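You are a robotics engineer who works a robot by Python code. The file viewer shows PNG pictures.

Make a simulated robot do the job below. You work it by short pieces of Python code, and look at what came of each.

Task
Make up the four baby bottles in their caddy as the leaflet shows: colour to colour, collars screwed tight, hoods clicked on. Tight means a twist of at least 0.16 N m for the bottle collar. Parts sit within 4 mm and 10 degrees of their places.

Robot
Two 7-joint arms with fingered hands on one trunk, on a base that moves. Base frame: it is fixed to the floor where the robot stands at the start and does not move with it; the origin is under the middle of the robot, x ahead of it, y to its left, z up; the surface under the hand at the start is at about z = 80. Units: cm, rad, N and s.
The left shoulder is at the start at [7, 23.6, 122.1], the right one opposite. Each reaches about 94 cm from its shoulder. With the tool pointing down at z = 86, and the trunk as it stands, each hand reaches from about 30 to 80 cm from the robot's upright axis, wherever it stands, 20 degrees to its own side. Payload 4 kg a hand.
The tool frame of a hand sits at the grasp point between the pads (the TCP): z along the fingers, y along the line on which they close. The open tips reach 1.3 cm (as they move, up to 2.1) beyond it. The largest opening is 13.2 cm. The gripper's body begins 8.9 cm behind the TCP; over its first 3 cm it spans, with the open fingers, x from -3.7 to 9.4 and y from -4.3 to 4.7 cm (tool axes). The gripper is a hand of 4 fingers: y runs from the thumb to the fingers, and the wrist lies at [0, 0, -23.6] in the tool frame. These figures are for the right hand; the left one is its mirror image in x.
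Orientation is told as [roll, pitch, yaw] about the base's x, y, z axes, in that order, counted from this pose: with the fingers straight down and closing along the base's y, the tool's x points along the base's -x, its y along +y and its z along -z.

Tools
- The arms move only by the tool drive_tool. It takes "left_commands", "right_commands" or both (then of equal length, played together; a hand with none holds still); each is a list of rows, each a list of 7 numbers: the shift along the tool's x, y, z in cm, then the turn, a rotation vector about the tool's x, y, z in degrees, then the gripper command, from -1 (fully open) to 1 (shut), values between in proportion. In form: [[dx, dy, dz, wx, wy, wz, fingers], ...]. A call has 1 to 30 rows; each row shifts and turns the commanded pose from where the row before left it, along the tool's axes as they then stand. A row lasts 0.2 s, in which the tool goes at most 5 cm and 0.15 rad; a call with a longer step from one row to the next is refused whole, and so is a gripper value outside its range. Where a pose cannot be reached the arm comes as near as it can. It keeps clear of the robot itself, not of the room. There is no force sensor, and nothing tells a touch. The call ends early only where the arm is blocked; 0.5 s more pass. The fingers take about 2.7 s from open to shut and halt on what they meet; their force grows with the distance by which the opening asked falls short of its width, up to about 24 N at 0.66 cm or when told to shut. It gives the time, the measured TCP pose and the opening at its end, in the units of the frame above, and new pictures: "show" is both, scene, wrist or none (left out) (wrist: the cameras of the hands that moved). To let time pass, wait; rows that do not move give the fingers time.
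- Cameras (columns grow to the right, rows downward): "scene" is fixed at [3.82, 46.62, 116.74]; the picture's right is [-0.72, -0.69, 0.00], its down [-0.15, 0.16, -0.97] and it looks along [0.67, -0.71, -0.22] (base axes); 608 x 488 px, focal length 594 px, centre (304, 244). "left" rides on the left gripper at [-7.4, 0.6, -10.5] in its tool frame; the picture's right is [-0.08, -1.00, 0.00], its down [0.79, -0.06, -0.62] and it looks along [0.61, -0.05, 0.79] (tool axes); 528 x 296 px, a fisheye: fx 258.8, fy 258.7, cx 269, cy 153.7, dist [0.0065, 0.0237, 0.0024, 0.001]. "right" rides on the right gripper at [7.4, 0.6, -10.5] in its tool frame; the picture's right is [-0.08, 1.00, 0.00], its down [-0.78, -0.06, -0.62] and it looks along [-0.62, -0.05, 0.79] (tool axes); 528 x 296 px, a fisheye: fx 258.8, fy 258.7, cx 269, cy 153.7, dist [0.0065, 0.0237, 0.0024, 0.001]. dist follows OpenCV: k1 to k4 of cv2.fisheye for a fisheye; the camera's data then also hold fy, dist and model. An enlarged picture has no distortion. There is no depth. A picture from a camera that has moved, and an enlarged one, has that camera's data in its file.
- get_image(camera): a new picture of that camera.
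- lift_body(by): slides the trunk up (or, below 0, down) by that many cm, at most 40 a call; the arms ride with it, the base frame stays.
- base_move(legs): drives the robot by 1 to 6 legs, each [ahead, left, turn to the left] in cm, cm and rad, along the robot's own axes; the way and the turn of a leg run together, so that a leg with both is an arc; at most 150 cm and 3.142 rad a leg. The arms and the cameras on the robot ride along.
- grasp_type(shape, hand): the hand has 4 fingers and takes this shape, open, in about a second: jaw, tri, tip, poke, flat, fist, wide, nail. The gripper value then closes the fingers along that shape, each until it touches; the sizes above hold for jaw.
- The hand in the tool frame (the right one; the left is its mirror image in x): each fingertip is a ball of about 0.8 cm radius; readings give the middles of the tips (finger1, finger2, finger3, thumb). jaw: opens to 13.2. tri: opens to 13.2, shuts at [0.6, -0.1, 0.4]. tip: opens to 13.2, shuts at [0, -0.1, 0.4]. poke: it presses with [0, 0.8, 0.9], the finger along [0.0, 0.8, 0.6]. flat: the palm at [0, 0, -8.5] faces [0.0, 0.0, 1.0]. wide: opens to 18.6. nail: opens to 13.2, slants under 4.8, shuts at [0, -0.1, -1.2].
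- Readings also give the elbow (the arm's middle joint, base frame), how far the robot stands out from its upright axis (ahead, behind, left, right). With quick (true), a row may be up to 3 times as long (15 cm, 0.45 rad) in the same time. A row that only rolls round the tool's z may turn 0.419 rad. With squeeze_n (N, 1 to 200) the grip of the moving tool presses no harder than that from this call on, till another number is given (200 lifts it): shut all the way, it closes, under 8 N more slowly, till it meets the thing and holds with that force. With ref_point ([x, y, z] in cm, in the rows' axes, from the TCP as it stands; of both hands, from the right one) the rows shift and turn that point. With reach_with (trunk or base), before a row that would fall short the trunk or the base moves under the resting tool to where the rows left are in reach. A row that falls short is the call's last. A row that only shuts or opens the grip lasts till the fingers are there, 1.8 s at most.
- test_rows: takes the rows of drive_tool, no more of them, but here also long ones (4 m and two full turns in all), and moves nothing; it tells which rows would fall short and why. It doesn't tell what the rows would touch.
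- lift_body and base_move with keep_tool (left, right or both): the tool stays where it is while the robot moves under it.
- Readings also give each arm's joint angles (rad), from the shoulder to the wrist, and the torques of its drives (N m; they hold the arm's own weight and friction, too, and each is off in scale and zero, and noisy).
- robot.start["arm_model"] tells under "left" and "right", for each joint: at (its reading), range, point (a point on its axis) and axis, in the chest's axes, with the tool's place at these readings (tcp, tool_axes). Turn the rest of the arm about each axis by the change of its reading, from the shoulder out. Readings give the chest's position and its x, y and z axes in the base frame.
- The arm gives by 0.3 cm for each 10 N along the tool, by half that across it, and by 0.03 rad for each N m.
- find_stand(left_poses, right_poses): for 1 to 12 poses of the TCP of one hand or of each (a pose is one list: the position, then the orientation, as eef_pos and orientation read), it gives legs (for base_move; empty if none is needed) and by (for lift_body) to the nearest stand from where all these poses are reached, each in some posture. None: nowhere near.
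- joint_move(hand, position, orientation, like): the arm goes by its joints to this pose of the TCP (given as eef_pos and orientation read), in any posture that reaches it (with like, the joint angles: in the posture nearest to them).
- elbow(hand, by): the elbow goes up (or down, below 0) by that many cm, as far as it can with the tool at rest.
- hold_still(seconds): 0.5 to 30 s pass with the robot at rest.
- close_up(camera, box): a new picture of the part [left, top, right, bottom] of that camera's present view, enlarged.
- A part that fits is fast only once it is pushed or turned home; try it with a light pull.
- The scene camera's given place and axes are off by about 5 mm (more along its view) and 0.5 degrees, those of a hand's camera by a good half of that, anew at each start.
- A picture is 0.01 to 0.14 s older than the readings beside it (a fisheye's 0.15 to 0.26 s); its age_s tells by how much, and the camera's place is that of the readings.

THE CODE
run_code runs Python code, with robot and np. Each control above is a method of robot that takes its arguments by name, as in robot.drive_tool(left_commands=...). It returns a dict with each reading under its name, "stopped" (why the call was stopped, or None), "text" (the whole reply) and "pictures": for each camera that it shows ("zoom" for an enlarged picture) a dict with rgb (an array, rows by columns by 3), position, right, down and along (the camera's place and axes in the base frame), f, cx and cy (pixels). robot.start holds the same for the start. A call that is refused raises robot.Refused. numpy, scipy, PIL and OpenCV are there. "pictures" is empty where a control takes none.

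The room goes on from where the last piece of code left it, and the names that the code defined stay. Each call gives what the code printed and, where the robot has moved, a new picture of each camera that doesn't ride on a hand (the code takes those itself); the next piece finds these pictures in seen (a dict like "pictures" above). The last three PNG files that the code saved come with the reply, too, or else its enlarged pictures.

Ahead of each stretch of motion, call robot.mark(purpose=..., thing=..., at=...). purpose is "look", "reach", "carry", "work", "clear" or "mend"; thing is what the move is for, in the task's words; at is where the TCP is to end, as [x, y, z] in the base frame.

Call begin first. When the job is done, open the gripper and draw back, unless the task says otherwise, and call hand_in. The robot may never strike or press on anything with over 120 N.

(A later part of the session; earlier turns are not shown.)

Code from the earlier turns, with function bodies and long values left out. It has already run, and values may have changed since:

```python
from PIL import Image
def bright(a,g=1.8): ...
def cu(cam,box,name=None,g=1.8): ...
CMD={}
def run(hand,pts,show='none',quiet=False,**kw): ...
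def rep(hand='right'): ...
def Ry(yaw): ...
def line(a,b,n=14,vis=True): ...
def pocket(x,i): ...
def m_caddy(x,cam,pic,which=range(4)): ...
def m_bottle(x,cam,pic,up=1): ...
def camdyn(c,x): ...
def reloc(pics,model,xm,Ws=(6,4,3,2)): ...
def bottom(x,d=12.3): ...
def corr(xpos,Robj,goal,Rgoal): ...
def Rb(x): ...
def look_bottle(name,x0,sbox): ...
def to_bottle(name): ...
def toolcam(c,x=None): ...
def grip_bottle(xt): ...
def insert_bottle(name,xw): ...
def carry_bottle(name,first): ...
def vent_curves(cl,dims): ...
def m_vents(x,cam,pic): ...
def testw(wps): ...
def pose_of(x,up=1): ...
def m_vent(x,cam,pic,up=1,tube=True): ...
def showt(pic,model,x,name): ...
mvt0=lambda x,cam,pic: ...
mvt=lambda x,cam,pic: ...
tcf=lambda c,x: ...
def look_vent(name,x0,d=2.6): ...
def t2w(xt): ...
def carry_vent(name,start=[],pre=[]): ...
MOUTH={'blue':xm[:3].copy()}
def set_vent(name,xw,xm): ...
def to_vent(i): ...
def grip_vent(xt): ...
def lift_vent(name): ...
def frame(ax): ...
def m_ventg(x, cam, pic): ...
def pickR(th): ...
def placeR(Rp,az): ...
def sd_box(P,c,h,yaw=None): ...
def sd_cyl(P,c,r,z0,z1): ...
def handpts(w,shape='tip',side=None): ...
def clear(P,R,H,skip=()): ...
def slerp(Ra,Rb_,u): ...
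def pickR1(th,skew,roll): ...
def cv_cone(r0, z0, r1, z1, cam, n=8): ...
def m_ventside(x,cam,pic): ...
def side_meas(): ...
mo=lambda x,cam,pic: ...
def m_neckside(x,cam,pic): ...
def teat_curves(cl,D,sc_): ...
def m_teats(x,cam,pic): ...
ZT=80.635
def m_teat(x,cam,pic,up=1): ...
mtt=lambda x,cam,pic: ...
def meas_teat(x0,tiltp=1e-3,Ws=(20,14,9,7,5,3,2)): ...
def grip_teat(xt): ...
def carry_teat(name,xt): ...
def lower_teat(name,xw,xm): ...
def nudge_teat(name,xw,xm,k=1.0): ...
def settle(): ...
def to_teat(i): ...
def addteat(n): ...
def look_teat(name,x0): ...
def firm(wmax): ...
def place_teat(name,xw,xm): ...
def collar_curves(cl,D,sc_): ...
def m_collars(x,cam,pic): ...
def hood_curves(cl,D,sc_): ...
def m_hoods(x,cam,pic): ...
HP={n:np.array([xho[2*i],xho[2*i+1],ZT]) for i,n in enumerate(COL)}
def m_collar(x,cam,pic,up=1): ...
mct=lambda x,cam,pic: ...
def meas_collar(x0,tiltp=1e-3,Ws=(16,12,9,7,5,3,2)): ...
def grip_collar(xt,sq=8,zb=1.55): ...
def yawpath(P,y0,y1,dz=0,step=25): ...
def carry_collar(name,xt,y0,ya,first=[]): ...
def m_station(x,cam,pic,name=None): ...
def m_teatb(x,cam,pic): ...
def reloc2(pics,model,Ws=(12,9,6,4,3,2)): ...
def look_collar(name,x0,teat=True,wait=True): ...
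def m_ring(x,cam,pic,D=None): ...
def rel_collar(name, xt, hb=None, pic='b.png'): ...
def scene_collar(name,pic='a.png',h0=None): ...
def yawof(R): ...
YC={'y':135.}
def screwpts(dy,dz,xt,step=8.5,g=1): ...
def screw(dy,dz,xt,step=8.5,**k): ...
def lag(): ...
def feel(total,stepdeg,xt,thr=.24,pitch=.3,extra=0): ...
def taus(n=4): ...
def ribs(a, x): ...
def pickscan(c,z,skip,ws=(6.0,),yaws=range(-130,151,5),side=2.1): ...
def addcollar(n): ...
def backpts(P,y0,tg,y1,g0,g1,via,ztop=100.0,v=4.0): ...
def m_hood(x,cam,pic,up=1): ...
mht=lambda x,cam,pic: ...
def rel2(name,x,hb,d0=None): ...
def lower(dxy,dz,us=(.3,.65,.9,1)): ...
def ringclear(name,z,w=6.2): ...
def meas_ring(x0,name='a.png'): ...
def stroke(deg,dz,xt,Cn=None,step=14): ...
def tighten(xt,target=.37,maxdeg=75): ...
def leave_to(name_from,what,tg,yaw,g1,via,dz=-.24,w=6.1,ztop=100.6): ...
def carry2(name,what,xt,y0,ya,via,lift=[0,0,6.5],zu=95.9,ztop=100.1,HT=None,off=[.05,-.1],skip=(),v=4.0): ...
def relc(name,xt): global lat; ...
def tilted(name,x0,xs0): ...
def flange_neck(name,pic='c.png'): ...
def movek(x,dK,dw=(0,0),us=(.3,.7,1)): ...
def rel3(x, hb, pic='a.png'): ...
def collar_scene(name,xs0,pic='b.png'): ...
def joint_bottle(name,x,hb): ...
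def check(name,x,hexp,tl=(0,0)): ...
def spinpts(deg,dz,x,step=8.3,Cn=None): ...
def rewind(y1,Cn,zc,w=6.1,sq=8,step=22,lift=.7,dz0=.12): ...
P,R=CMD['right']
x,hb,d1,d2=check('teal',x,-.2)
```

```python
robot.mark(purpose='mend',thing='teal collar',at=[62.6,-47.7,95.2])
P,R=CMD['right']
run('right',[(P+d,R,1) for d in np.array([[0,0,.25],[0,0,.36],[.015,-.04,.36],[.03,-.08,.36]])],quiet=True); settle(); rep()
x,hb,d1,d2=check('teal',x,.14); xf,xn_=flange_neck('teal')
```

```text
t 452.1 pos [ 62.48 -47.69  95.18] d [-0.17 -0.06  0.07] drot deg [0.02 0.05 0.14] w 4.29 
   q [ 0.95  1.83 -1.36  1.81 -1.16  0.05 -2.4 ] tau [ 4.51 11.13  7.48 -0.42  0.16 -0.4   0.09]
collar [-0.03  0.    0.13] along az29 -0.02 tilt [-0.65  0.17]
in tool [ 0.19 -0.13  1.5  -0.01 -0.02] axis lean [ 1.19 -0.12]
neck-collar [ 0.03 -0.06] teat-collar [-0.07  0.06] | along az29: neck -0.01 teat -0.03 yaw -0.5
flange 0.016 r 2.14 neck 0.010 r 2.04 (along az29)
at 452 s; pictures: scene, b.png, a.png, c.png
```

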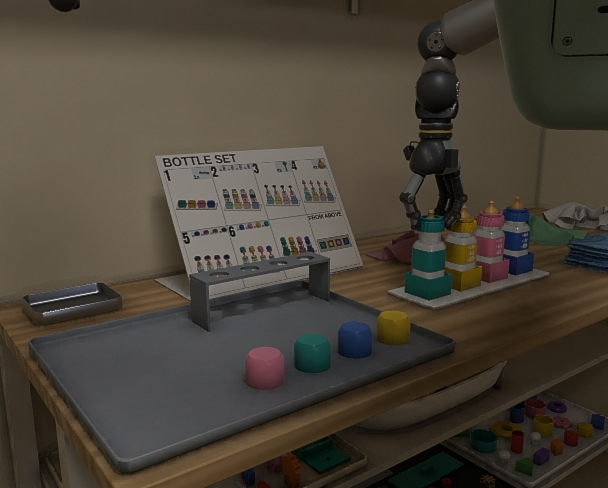

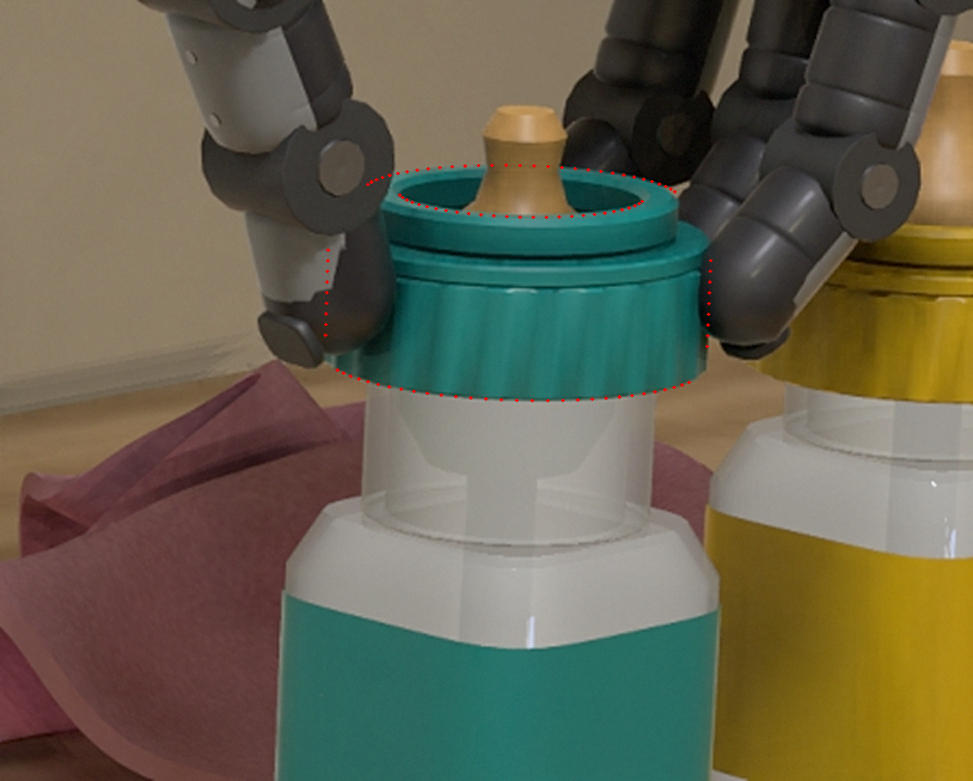

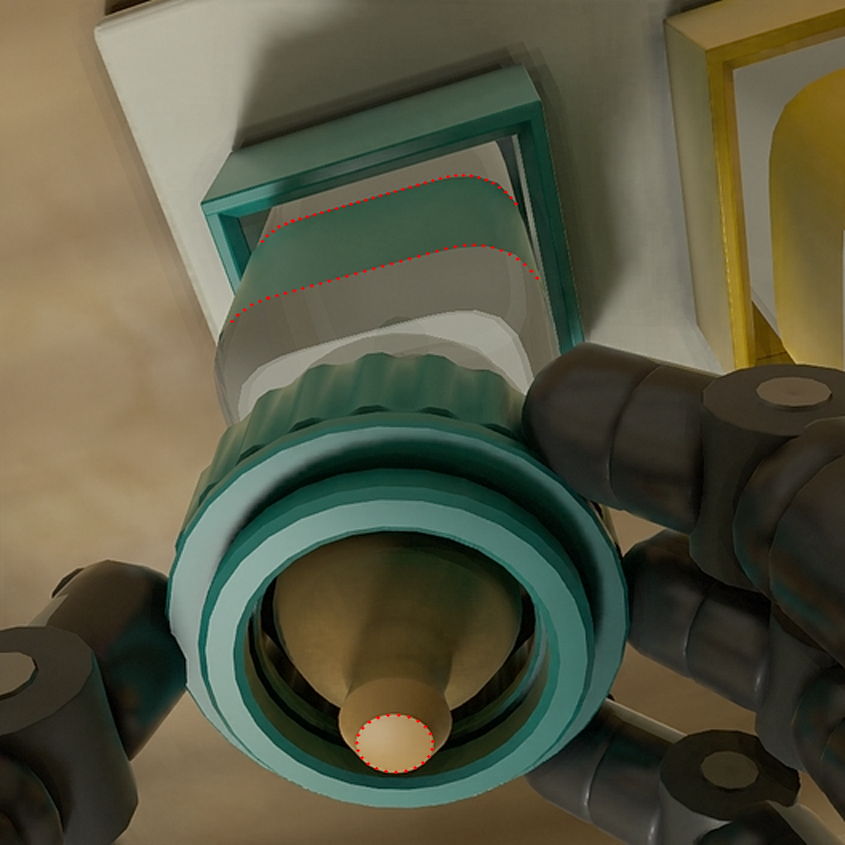

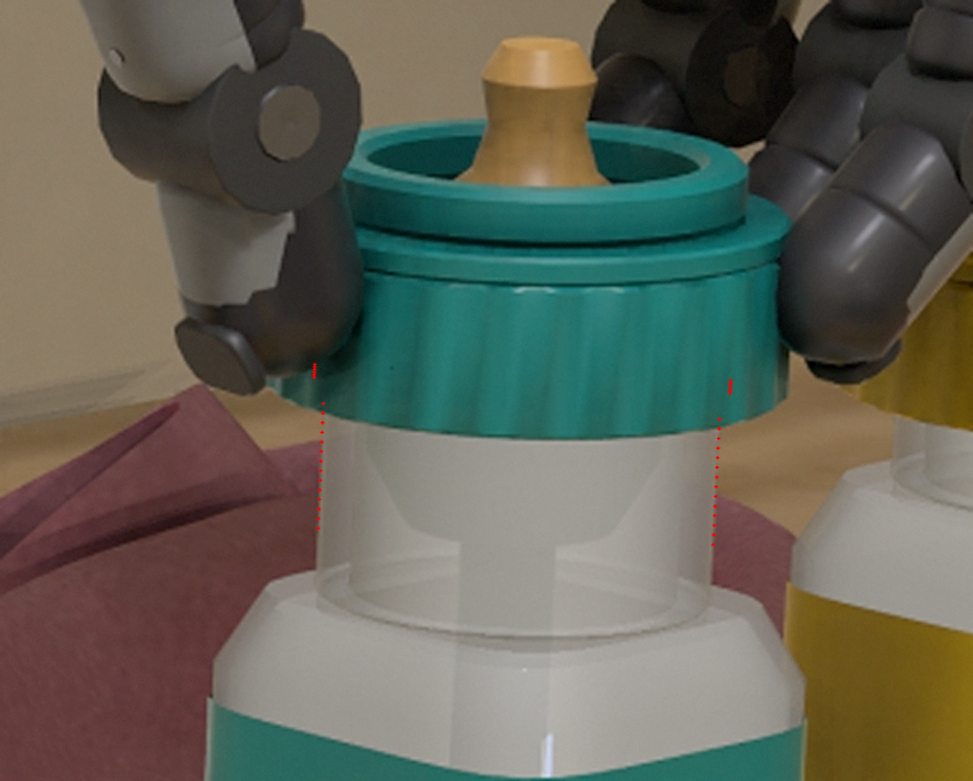

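```python
P,R=CMD['right']
run('right',[(P+d,R,1) for d in np.array([[.02,-.05,0],[.04,-.09,0]])],quiet=True); settle(); rep()
x,hb,d1,d2=check('teal',x,.13); xf,xn_=flange_neck('teal')
```

```text
t 453.1 pos [ 62.6  -47.9   95.21] d [-0.09 -0.18  0.1 ] drot deg [0.02 0.05 0.14] w 4.29 
   q [ 0.95  1.83 -1.36  1.81 -1.16  0.06 -2.41] tau [ 4.72 10.99  7.65 -0.52  0.18 -0.4   0.09]
collar [-0.03  0.    0.14] along az29 -0.03 tilt [-0.49  0.21]
in tool [ 0.18 -0.13  1.5  -0.   -0.02] axis lean [ 1.3  -0.22]
neck-collar [-0.03  0.06] teat-collar [-0.12  0.1 ] | along az29: neck 0.01 teat -0.05 yaw -0.6
flange 0.129 r 2.03 neck 0.010 r 2.05 (along az29)
at 453 s; pictures: scene, b.png, a.png, c.png
```

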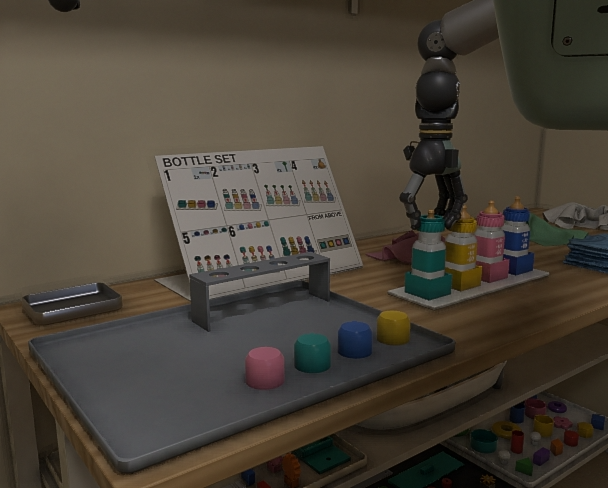

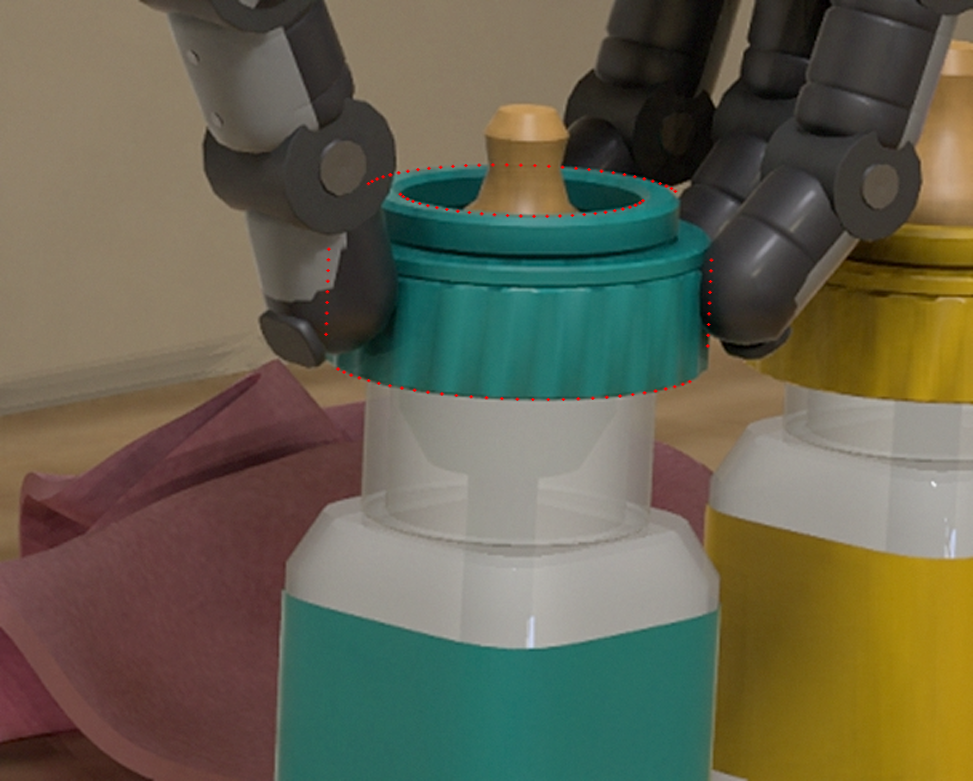

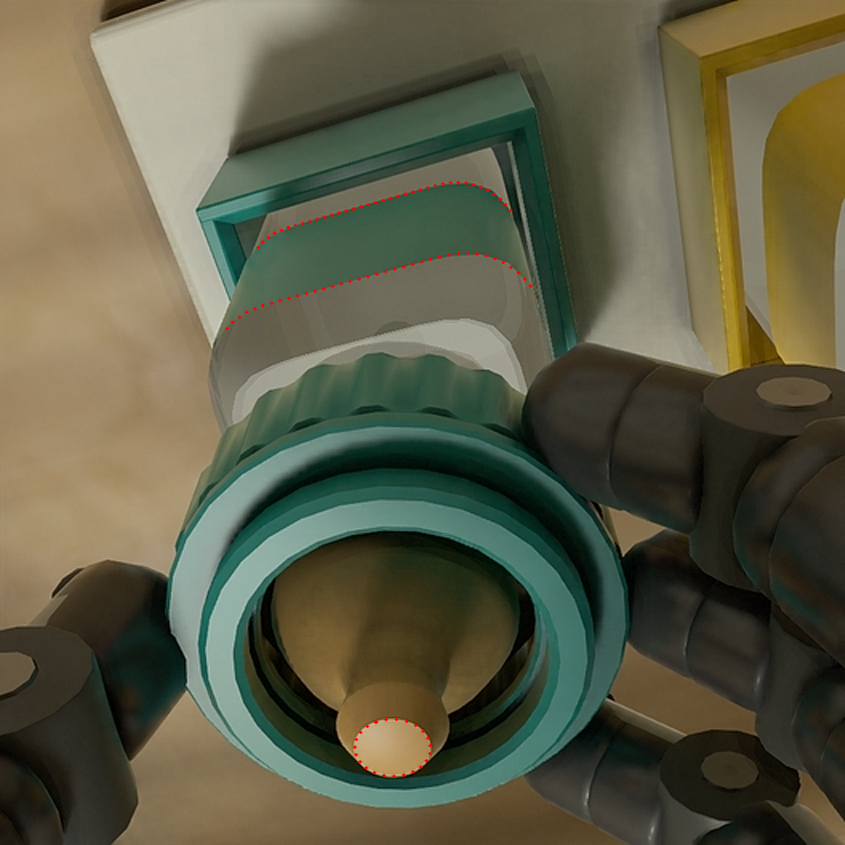

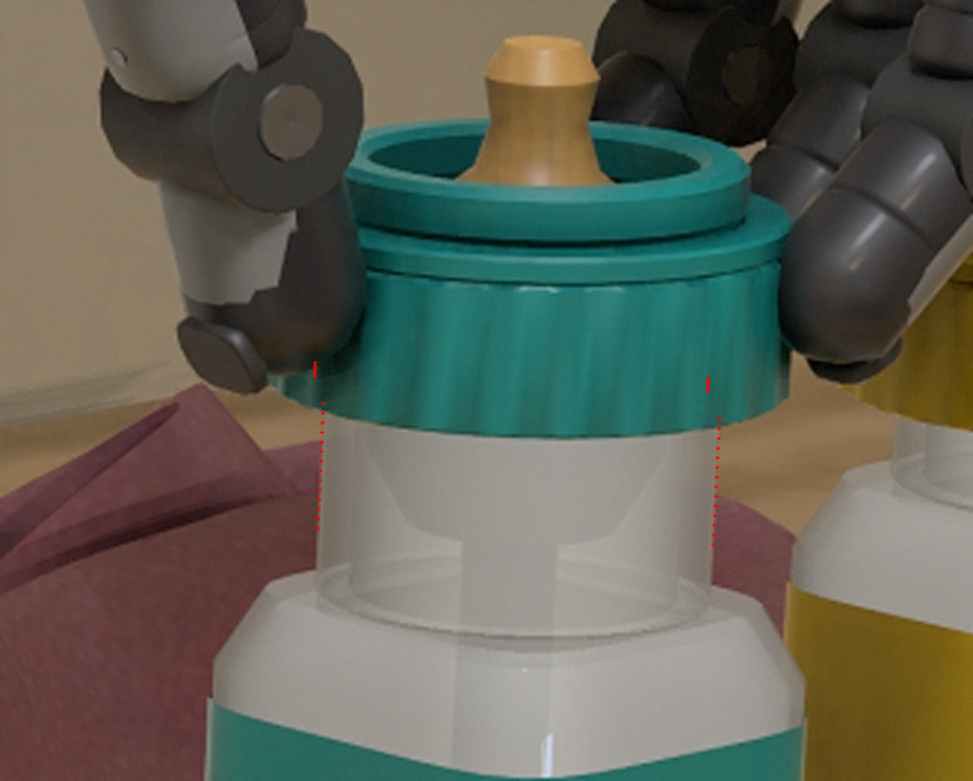

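```python
movek(x,[0,0,-.42],us=(.2,.5,.8,1))
x,hb,d1,d2=check('teal',x,-.2)
```

```text
t 454.8 pos [ 62.66 -47.81  94.77] d [-0.03 -0.09  0.08] drot deg [0.02 0.05 0.14] w 4.3 
   q [ 0.95  1.83 -1.37  1.8  -1.15  0.05 -2.41] tau [ 4.94 11.62  7.68 -0.39  0.13 -0.34  0.05]
collar [ 0.05  0.   -0.26] along az29 0.04 tilt [-0.78 -0.2 ]
in tool [ 0.18 -0.13  1.5  -0.01 -0.02] axis lean [ 1.02 -0.02]
neck-collar [-0.07  0.  ] teat-collar [-0.14  0.03] | along az29: neck -0.06 teat -0.10 yaw -0.6
at 455 s; pictures: scene, b.png, a.png
```

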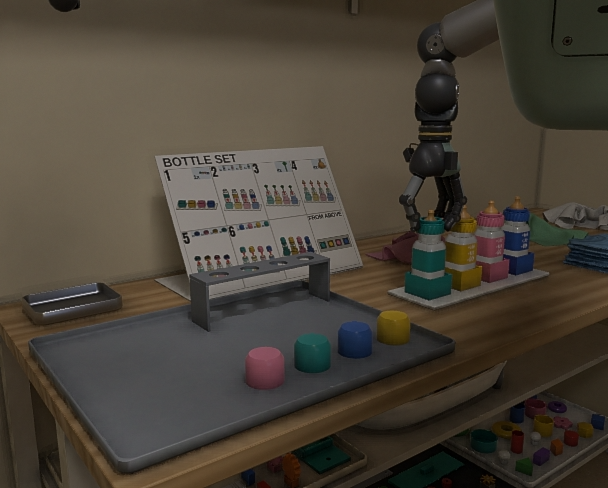

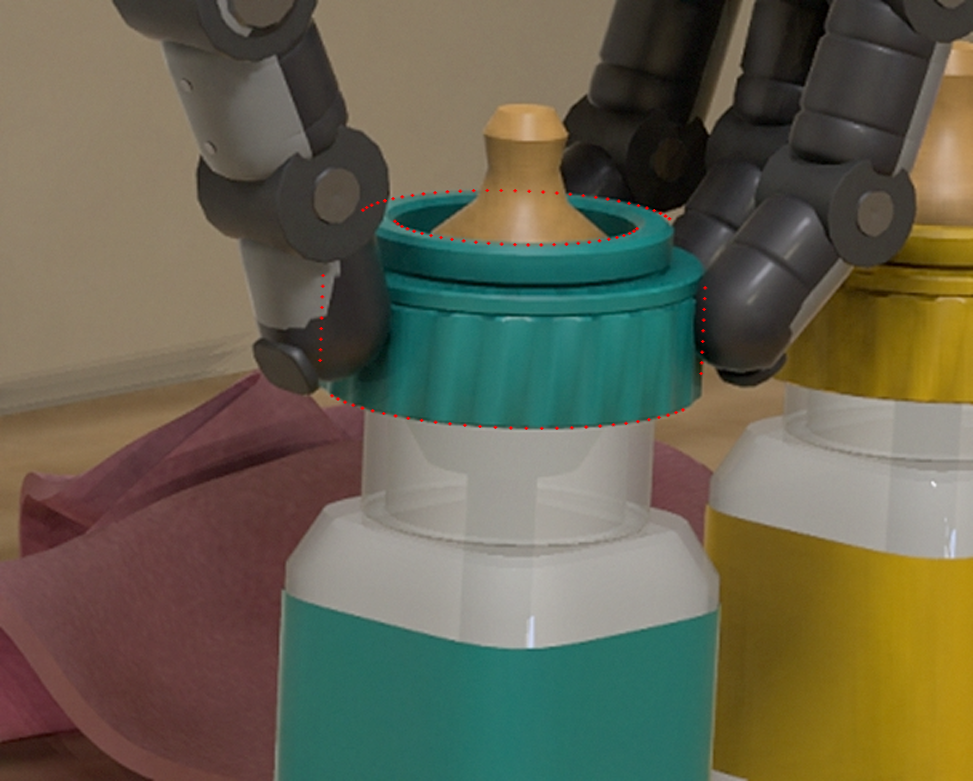

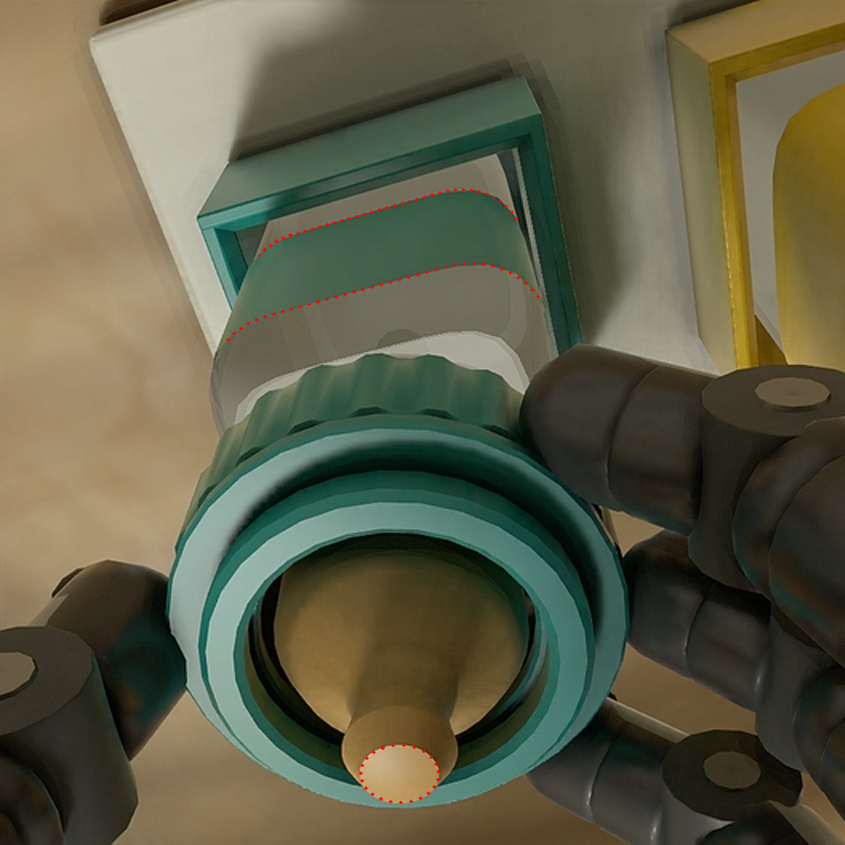

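```python
robot.mark(purpose='work',thing='teal collar',at=[62.6,-47.7,94.0])
movek(x,[-.02,0,-.52],us=(.4,.8,1))
h=scene_collar('teal','b.png',h0=-.49); assert -.58<h<-.42
P,R=CMD['right']; o=x[:2]-[.06,-.03]; Cn=(P+R@np.r_[o,0])[:2]; print(Cn,Cn-MOUTH['teal'][:2])
TOT=[0.]; stroke(170,-.12,o)
h=scene_collar('teal','c.png',h0=-.63); xt=meas_ring(x)
```

```text
t 456.1 pos [ 62.52 -47.82  94.62] d [-0.15 -0.1   0.45] drot deg [0.02 0.05 0.03] w 4.34 
   q [ 0.94  1.82 -1.37  1.8  -1.14  0.05 -2.41] tau [ 3.81  9.57  6.25 -0.27  0.29 -0.37  0.1 ]
underside -0.47 cmd 0.62 collar dx 0.05 tilt [-0.61 -1.14] | bottle dx -0.05 dz 0.02 yaw -0.3 tilt [-0.06 -0.28]
[ 62.81 -47.66] [ 0.11 -0.13]
t 459.2 pos [ 62.8  -47.66  94.43] d [-0.14 -0.08  0.38] drot deg [ 0.12 -0.31  0.09] w 4.33 
   q [ 1.1   1.81 -1.49  1.79 -1.18  0.03  0.54] tau [ 4.67  7.28  7.02 -0.55  0.38 -0.36  0.09]
total 170.0 yaw -10.0
underside -0.62 cmd 0.50 collar dx -0.05 tilt [-0.23  0.11] | bottle dx -0.01 dz 0.04 yaw -2.8 tilt [ 0.1  -0.27]
  fit [ 0.21  -0.127  1.401  0.    -0.006] n 148 inl 0.89 med 0.31
at 459 s; pictures: scene, b.png, c.png, a.png
```

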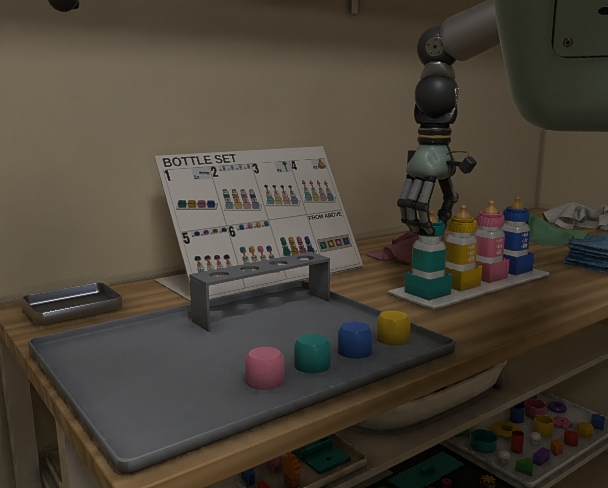

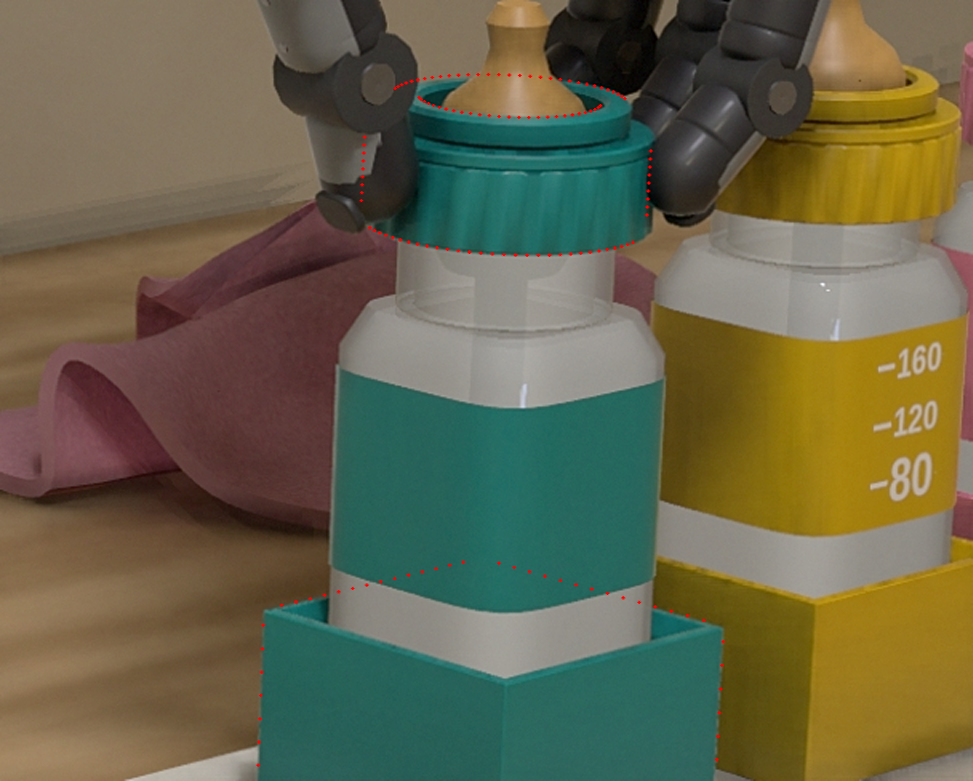

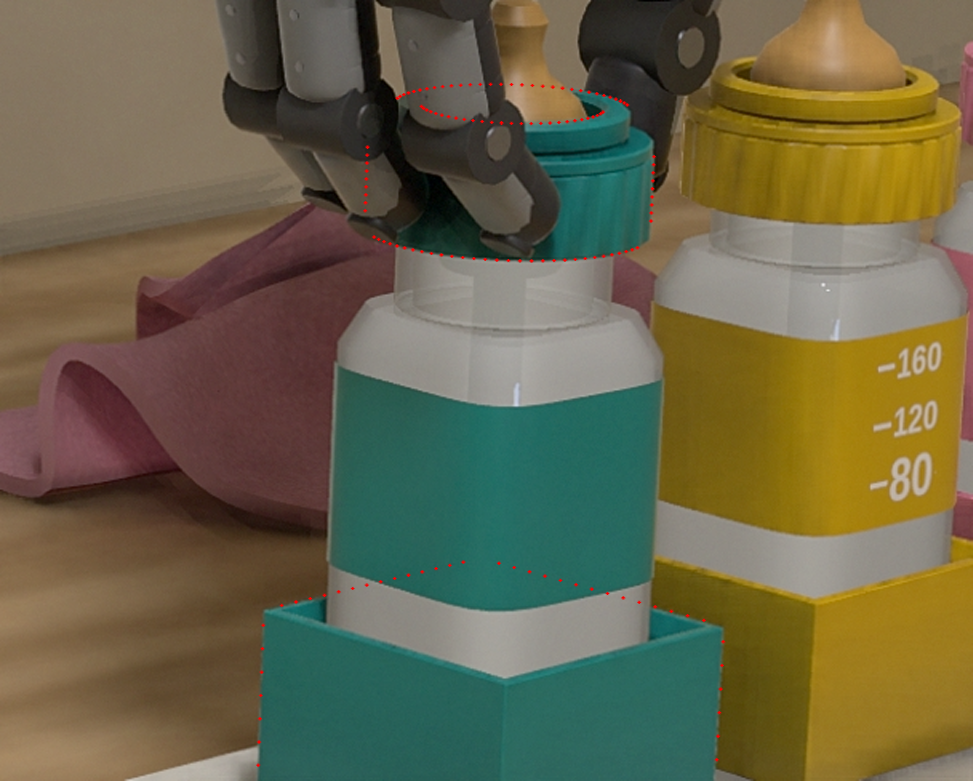

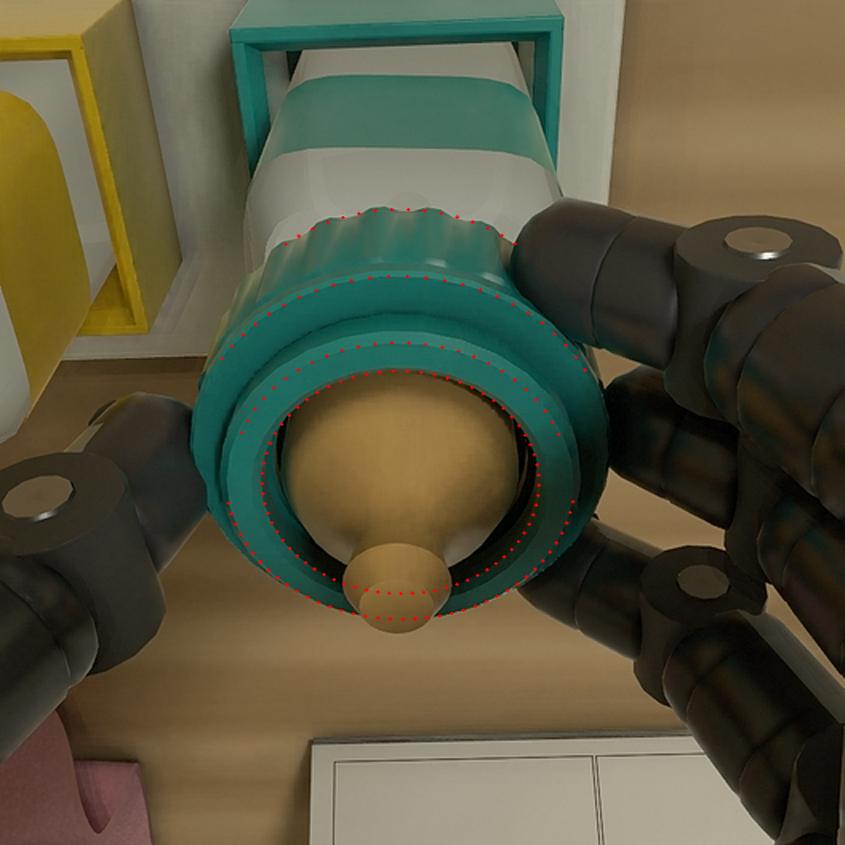

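```python
stroke(128,0.02,o); h=scene_collar('teal','b.png',h0=-.73); assert -.82<h<-.64
Cn=np.array([62.79,-47.66]); rewind(168,Cn,94.15,dz0=.15)
xt=meas_ring(np.array([.15,-.1,1.35])); o=xt[:2]-[.06,-.03]; assert abs(xt[0])<.45 and abs(xt[1])<.35
stroke(305,-.3,o,Cn=Cn); h=scene_collar('teal','c.png',h0=-.97)
```

```text
t 461.7 pos [ 62.58 -47.91  94.33] d [-0.21 -0.1   0.26] drot deg [ 0.37  0.1  -0.03] w 4.33 
   q [ 1.3   1.81 -1.65  1.77 -1.22  0.    2.75] tau [ 5.13  4.32  7.23  0.21  0.54 -0.64  0.12]
total 298.0 yaw -138.0
underside -0.69 cmd 0.52 collar dx -0.10 tilt [-0.43 -0.12] | bottle dx -0.08 dz 0.06 yaw -4.1 tilt [ 0.19 -0.34]
t 468.7 pos [ 62.62 -47.9   94.31] d [-0.19 -0.18  0.16] drot deg [0.42 0.03 0.11] w 4.32 
   q [ 0.9   1.82 -1.35  1.79 -1.11  0.06 -2.55] tau [ 4.79 11.57  7.3  -0.59  0.22 -0.37  0.06]
[[2.24, 2.13, 0.5], [-0.02, 3.2, 0.5], [-2.31, 2.34, 0.5], [0.03, -3.47, 0.35]]
  fit [-0.008 -0.168  1.409 -0.005 -0.008] n 160 inl 0.91 med 0.29
t 473.9 pos [ 62.8  -47.9   93.97] d [-0.13 -0.19  0.12] drot deg [0.37 0.03 0.06] w 4.26 
   q [ 1.24  1.81 -1.6   1.77 -1.21  0.01  2.74] tau [ 4.26  6.08  8.35 -0.59  0.18 -0.49  0.1 ]
total 603.0 yaw -137
underside -0.91 cmd 0.31 collar dx -0.14 tilt [ 0.21 -0.06] | bottle dx -0.14 dz 0.10 yaw -7.4 tilt [ 0.28 -0.1 ]
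at 474 s; pictures: scene, b.png, a.png, c.png
```

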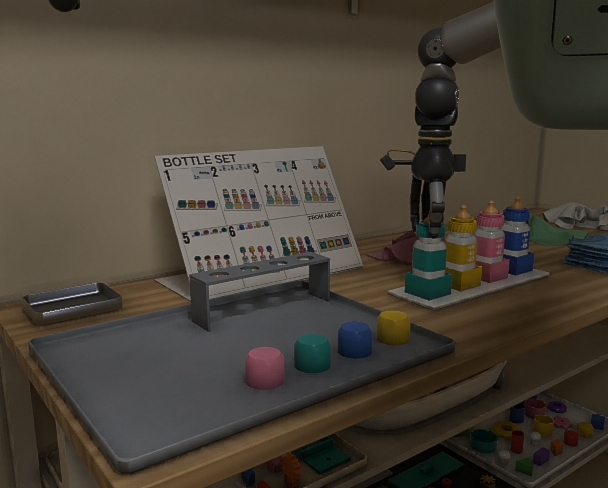

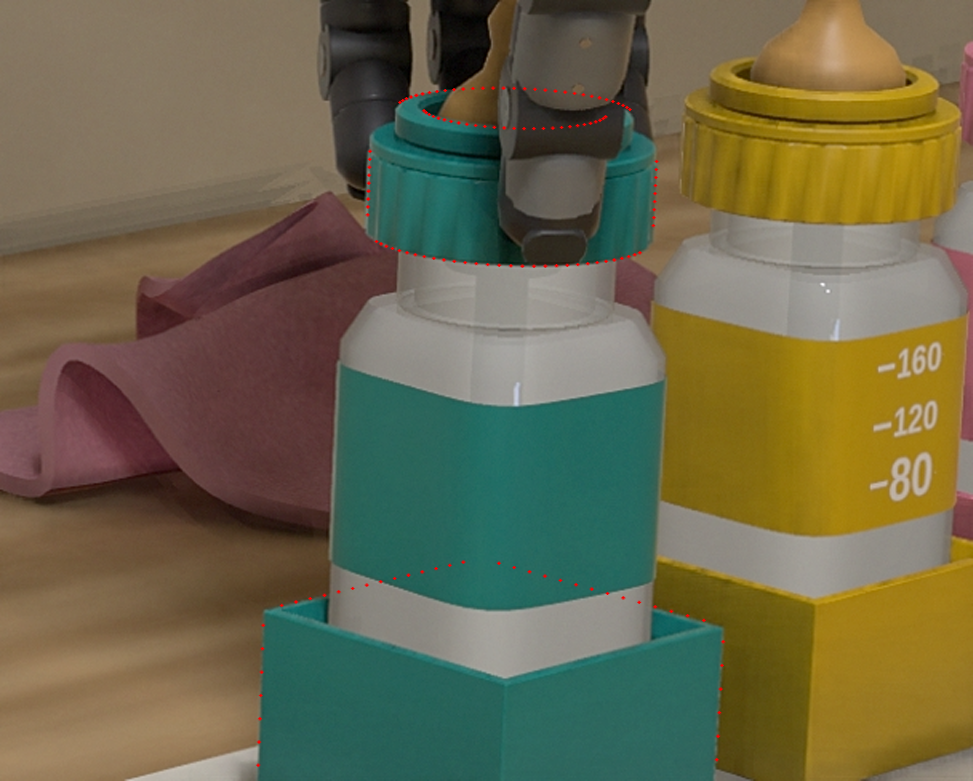

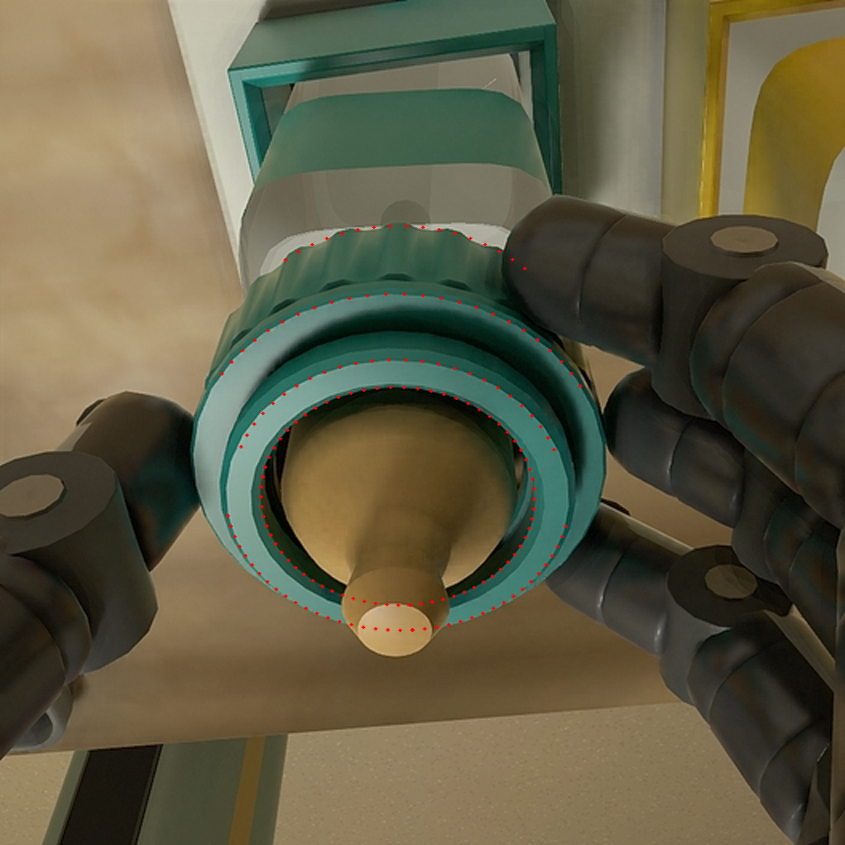

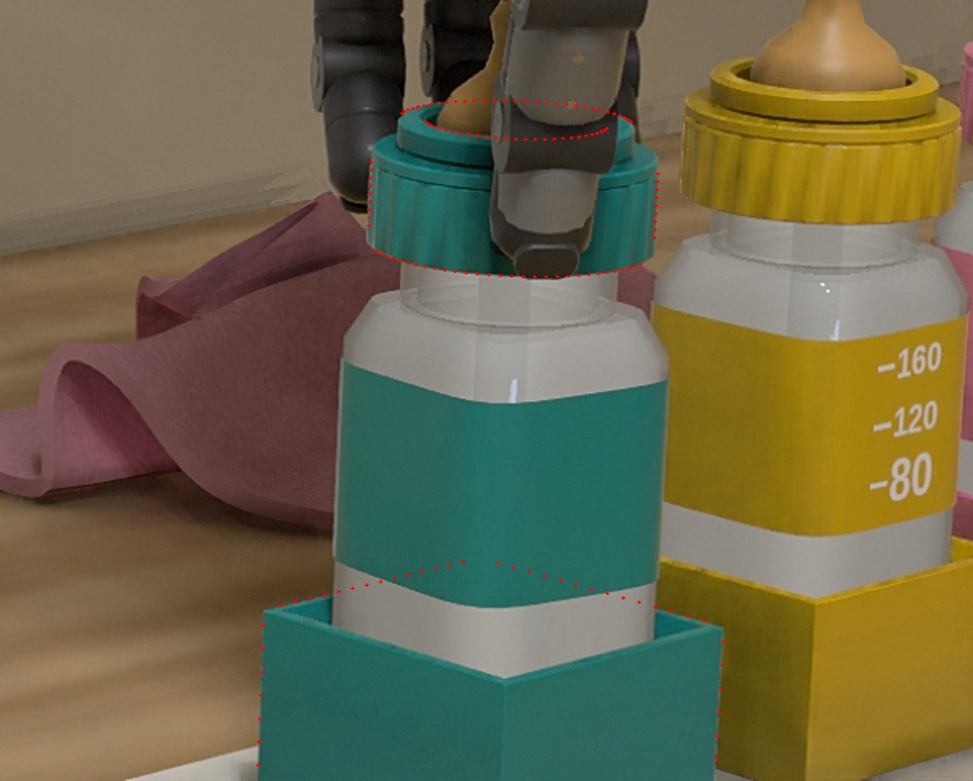

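```python
rewind(95,Cn+[.02,.02],93.95,dz0=.02)
xt=meas_ring(np.array([.1,-.12,1.35])); a0=cu('right',[170,40,370,230]); o=xt[:2]-[.06,-.03]
stroke(88,-.13,o,Cn=Cn+[.02,.02],step=11)
tighten(o,maxdeg=46)
a3=cu('right',[170,40,370,230])
im=np.vstack([bright(a['rgb'],1.5)[90:240] for a in(a0,a3)]); Image.fromarray(im).resize((im.shape[1]*2,im.shape[0]*2),Image.LANCZOS).save('c.png')
h=scene_collar('teal','b.png',h0=-1.06)
```

```text
t 480.0 pos [ 62.59 -48.02  94.23] d [-0.16 -0.34  0.28] drot deg [-0.12  0.05  0.11] w 4.26 
   q [ 1.01  1.81 -1.44  1.79 -1.15  0.04 -1.28] tau [ 4.56  9.19  7.53 -0.57  0.27 -0.38  0.1 ]
[[2.24, 2.13, 0.5], [-0.05, 3.23, 0.45], [-2.36, 2.23, 0.51], [0.0, -3.48, 0.36]]
  fit [-0.003 -0.139  1.517 -0.007 -0.006] n 141 inl 0.77 med 0.50
t 482.2 pos [ 62.61 -47.69  94.08] d [-0.13 -0.15  0.26] drot deg [-0.06 -0.01 -0.12] w 4.14 
   q [ 1.11  1.8  -1.51  1.79 -1.17  0.02  0.25] tau [ 5.78  7.67  7.77 -0.51  0.95 -0.57  0.09]
total 691.0 yaw 7
total 708 yaw -10 tau7 0.21 lag 0.03 dz 0.29
total 719 yaw -21 tau7 0.25 lag 0.37 dz 0.30
total 727 yaw -29 tau7 0.31 lag 0.64 dz 0.13
total 734 yaw -36 tau7 0.40 lag 0.71 dz 0.18
underside -1.04 cmd 0.24 collar dx -0.02 tilt [ 0.02 -0.05] | bottle dx -0.01 dz 0.07 yaw -8.6 tilt [0.02 0.02]
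at 485 s; pictures: scene, a.png, c.png, b.png
```

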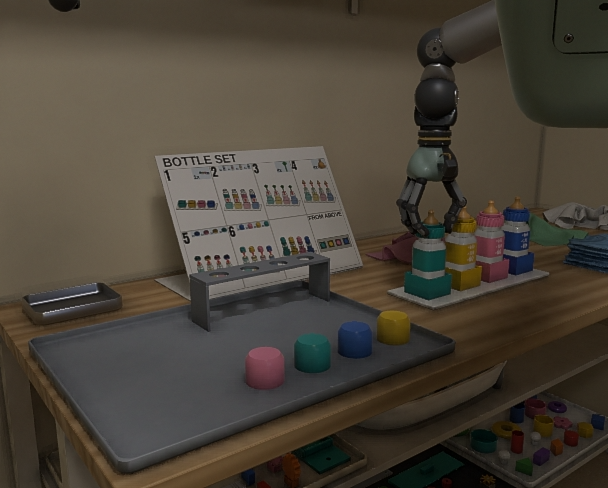

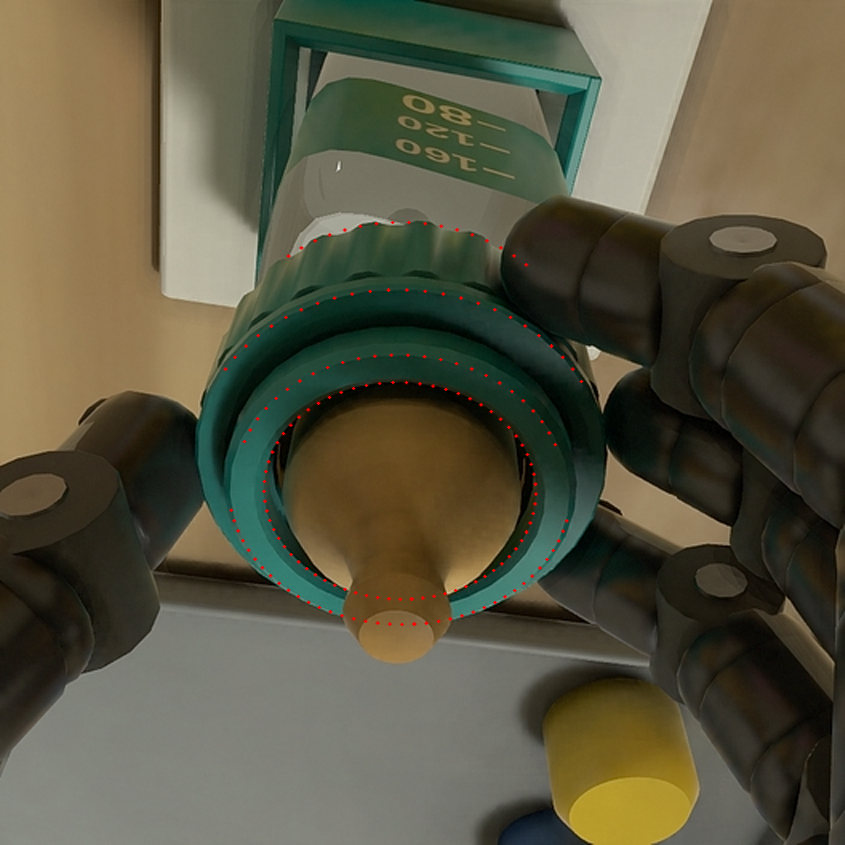

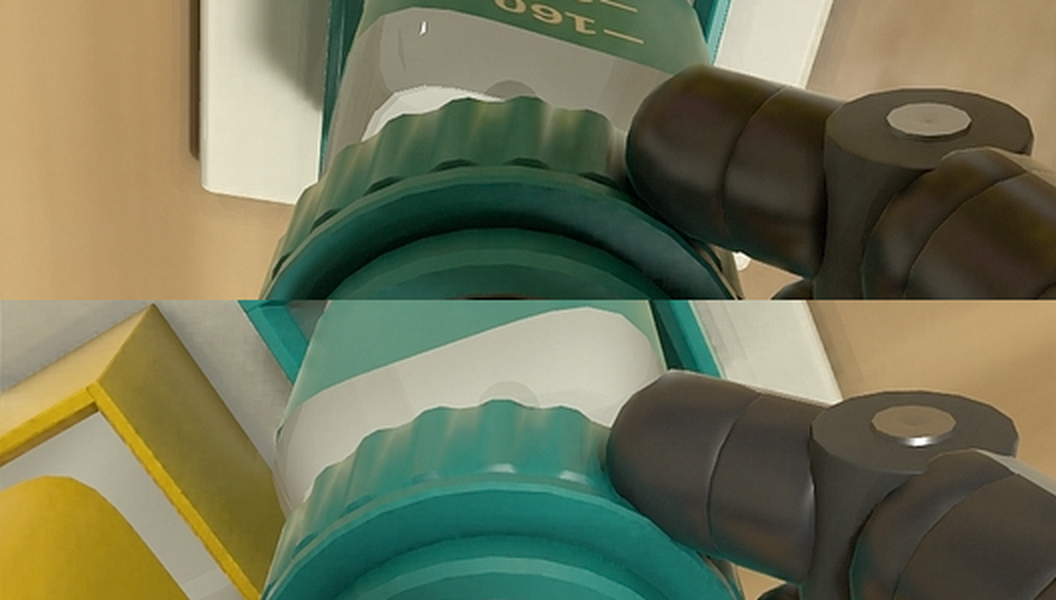

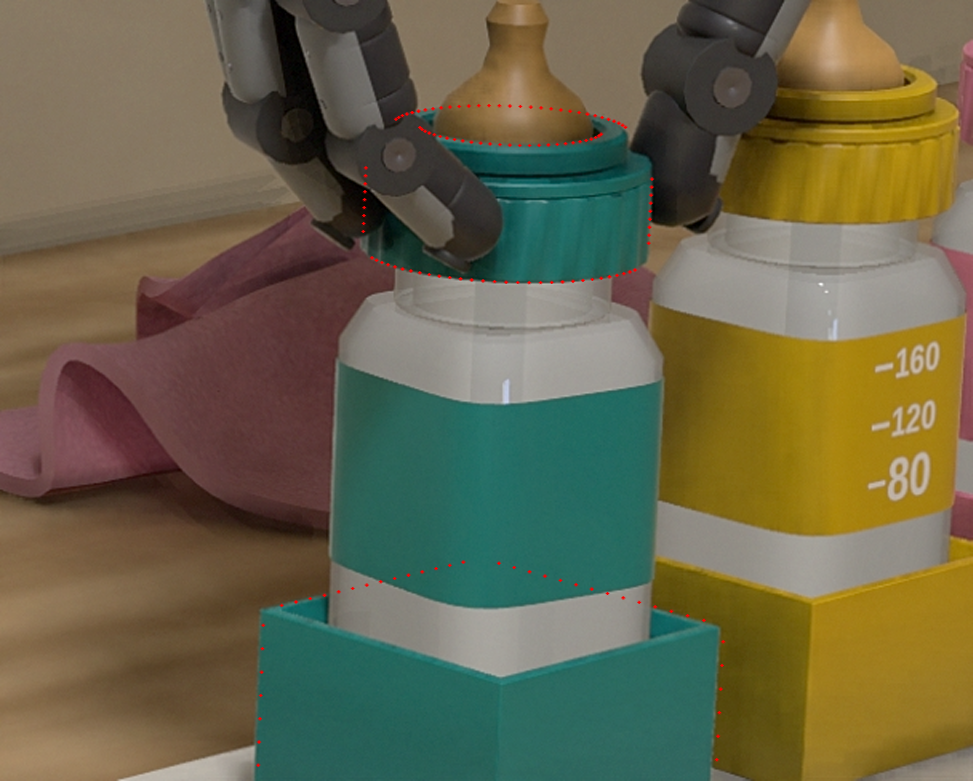

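```python
run('right',screwpts(10.5,.18,o,step=3.5),quiet=True); YC['y']+=10.5; settle(); rep()
a4=cu('right',[170,40,370,230])
im=np.vstack([bright(a['rgb'],1.5)[40:240] for a in(a3,a4)]); Image.fromarray(im).resize((im.shape[1]*2,im.shape[0]*2),Image.LANCZOS).save('c.png')
h=scene_collar('teal','b.png',h0=-.9); addcollar('teal')
for y in(60,70,81,90,100):
    R=Ry(np.radians(y)); print(y,[min(clear(np.r_[HP[n][:2],ZT+2.65+dz],R,handpts(6.2,'jaw'),('tray','table','hood '+n))[0] for dz in(0,1,2))[:2] for n in('blue','pink','yellow','teal')])
```

```text
t 487.0 pos [ 62.77 -47.7   94.09] d [-0.04 -0.19  0.13] drot deg [0.1  0.21 0.  ] w 4.15 
   q [ 1.14  1.81 -1.52  1.78 -1.19  0.02  0.81] tau [ 4.57  8.52  7.51  0.11  0.11 -0.24  0.11]
underside -0.90 cmd 0.42 collar dx -0.00 tilt [0.52 1.2 ] | bottle dx 0.05 dz 0.24 yaw -1.0 tilt [0.18 0.39]
60 [(1.85, 'hood teal'), (4.02, 'hood teal'), (1.8, 'hood blue'), (1.85, 'hood pink')]
70 [(2.62, 'hood teal'), (4.32, 'hood teal'), (2.57, 'hood blue'), (2.62, 'hood pink')]
81 [(3.49, 'hood teal'), (3.46, 'hood teal'), (2.02, 'tray rim'), (3.45, 'hood blue')]
90 [(2.88, 'hood yellow'), (2.75, 'hood teal'), (1.49, 'tray rim'), (2.74, 'hood blue')]
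100 [(2.1, 'hood yellow'), (1.97, 'hood teal'), (1.01, 'tray rim'), (1.97, 'hood blue')]
at 487 s; pictures: scene, c.png, b.png
```

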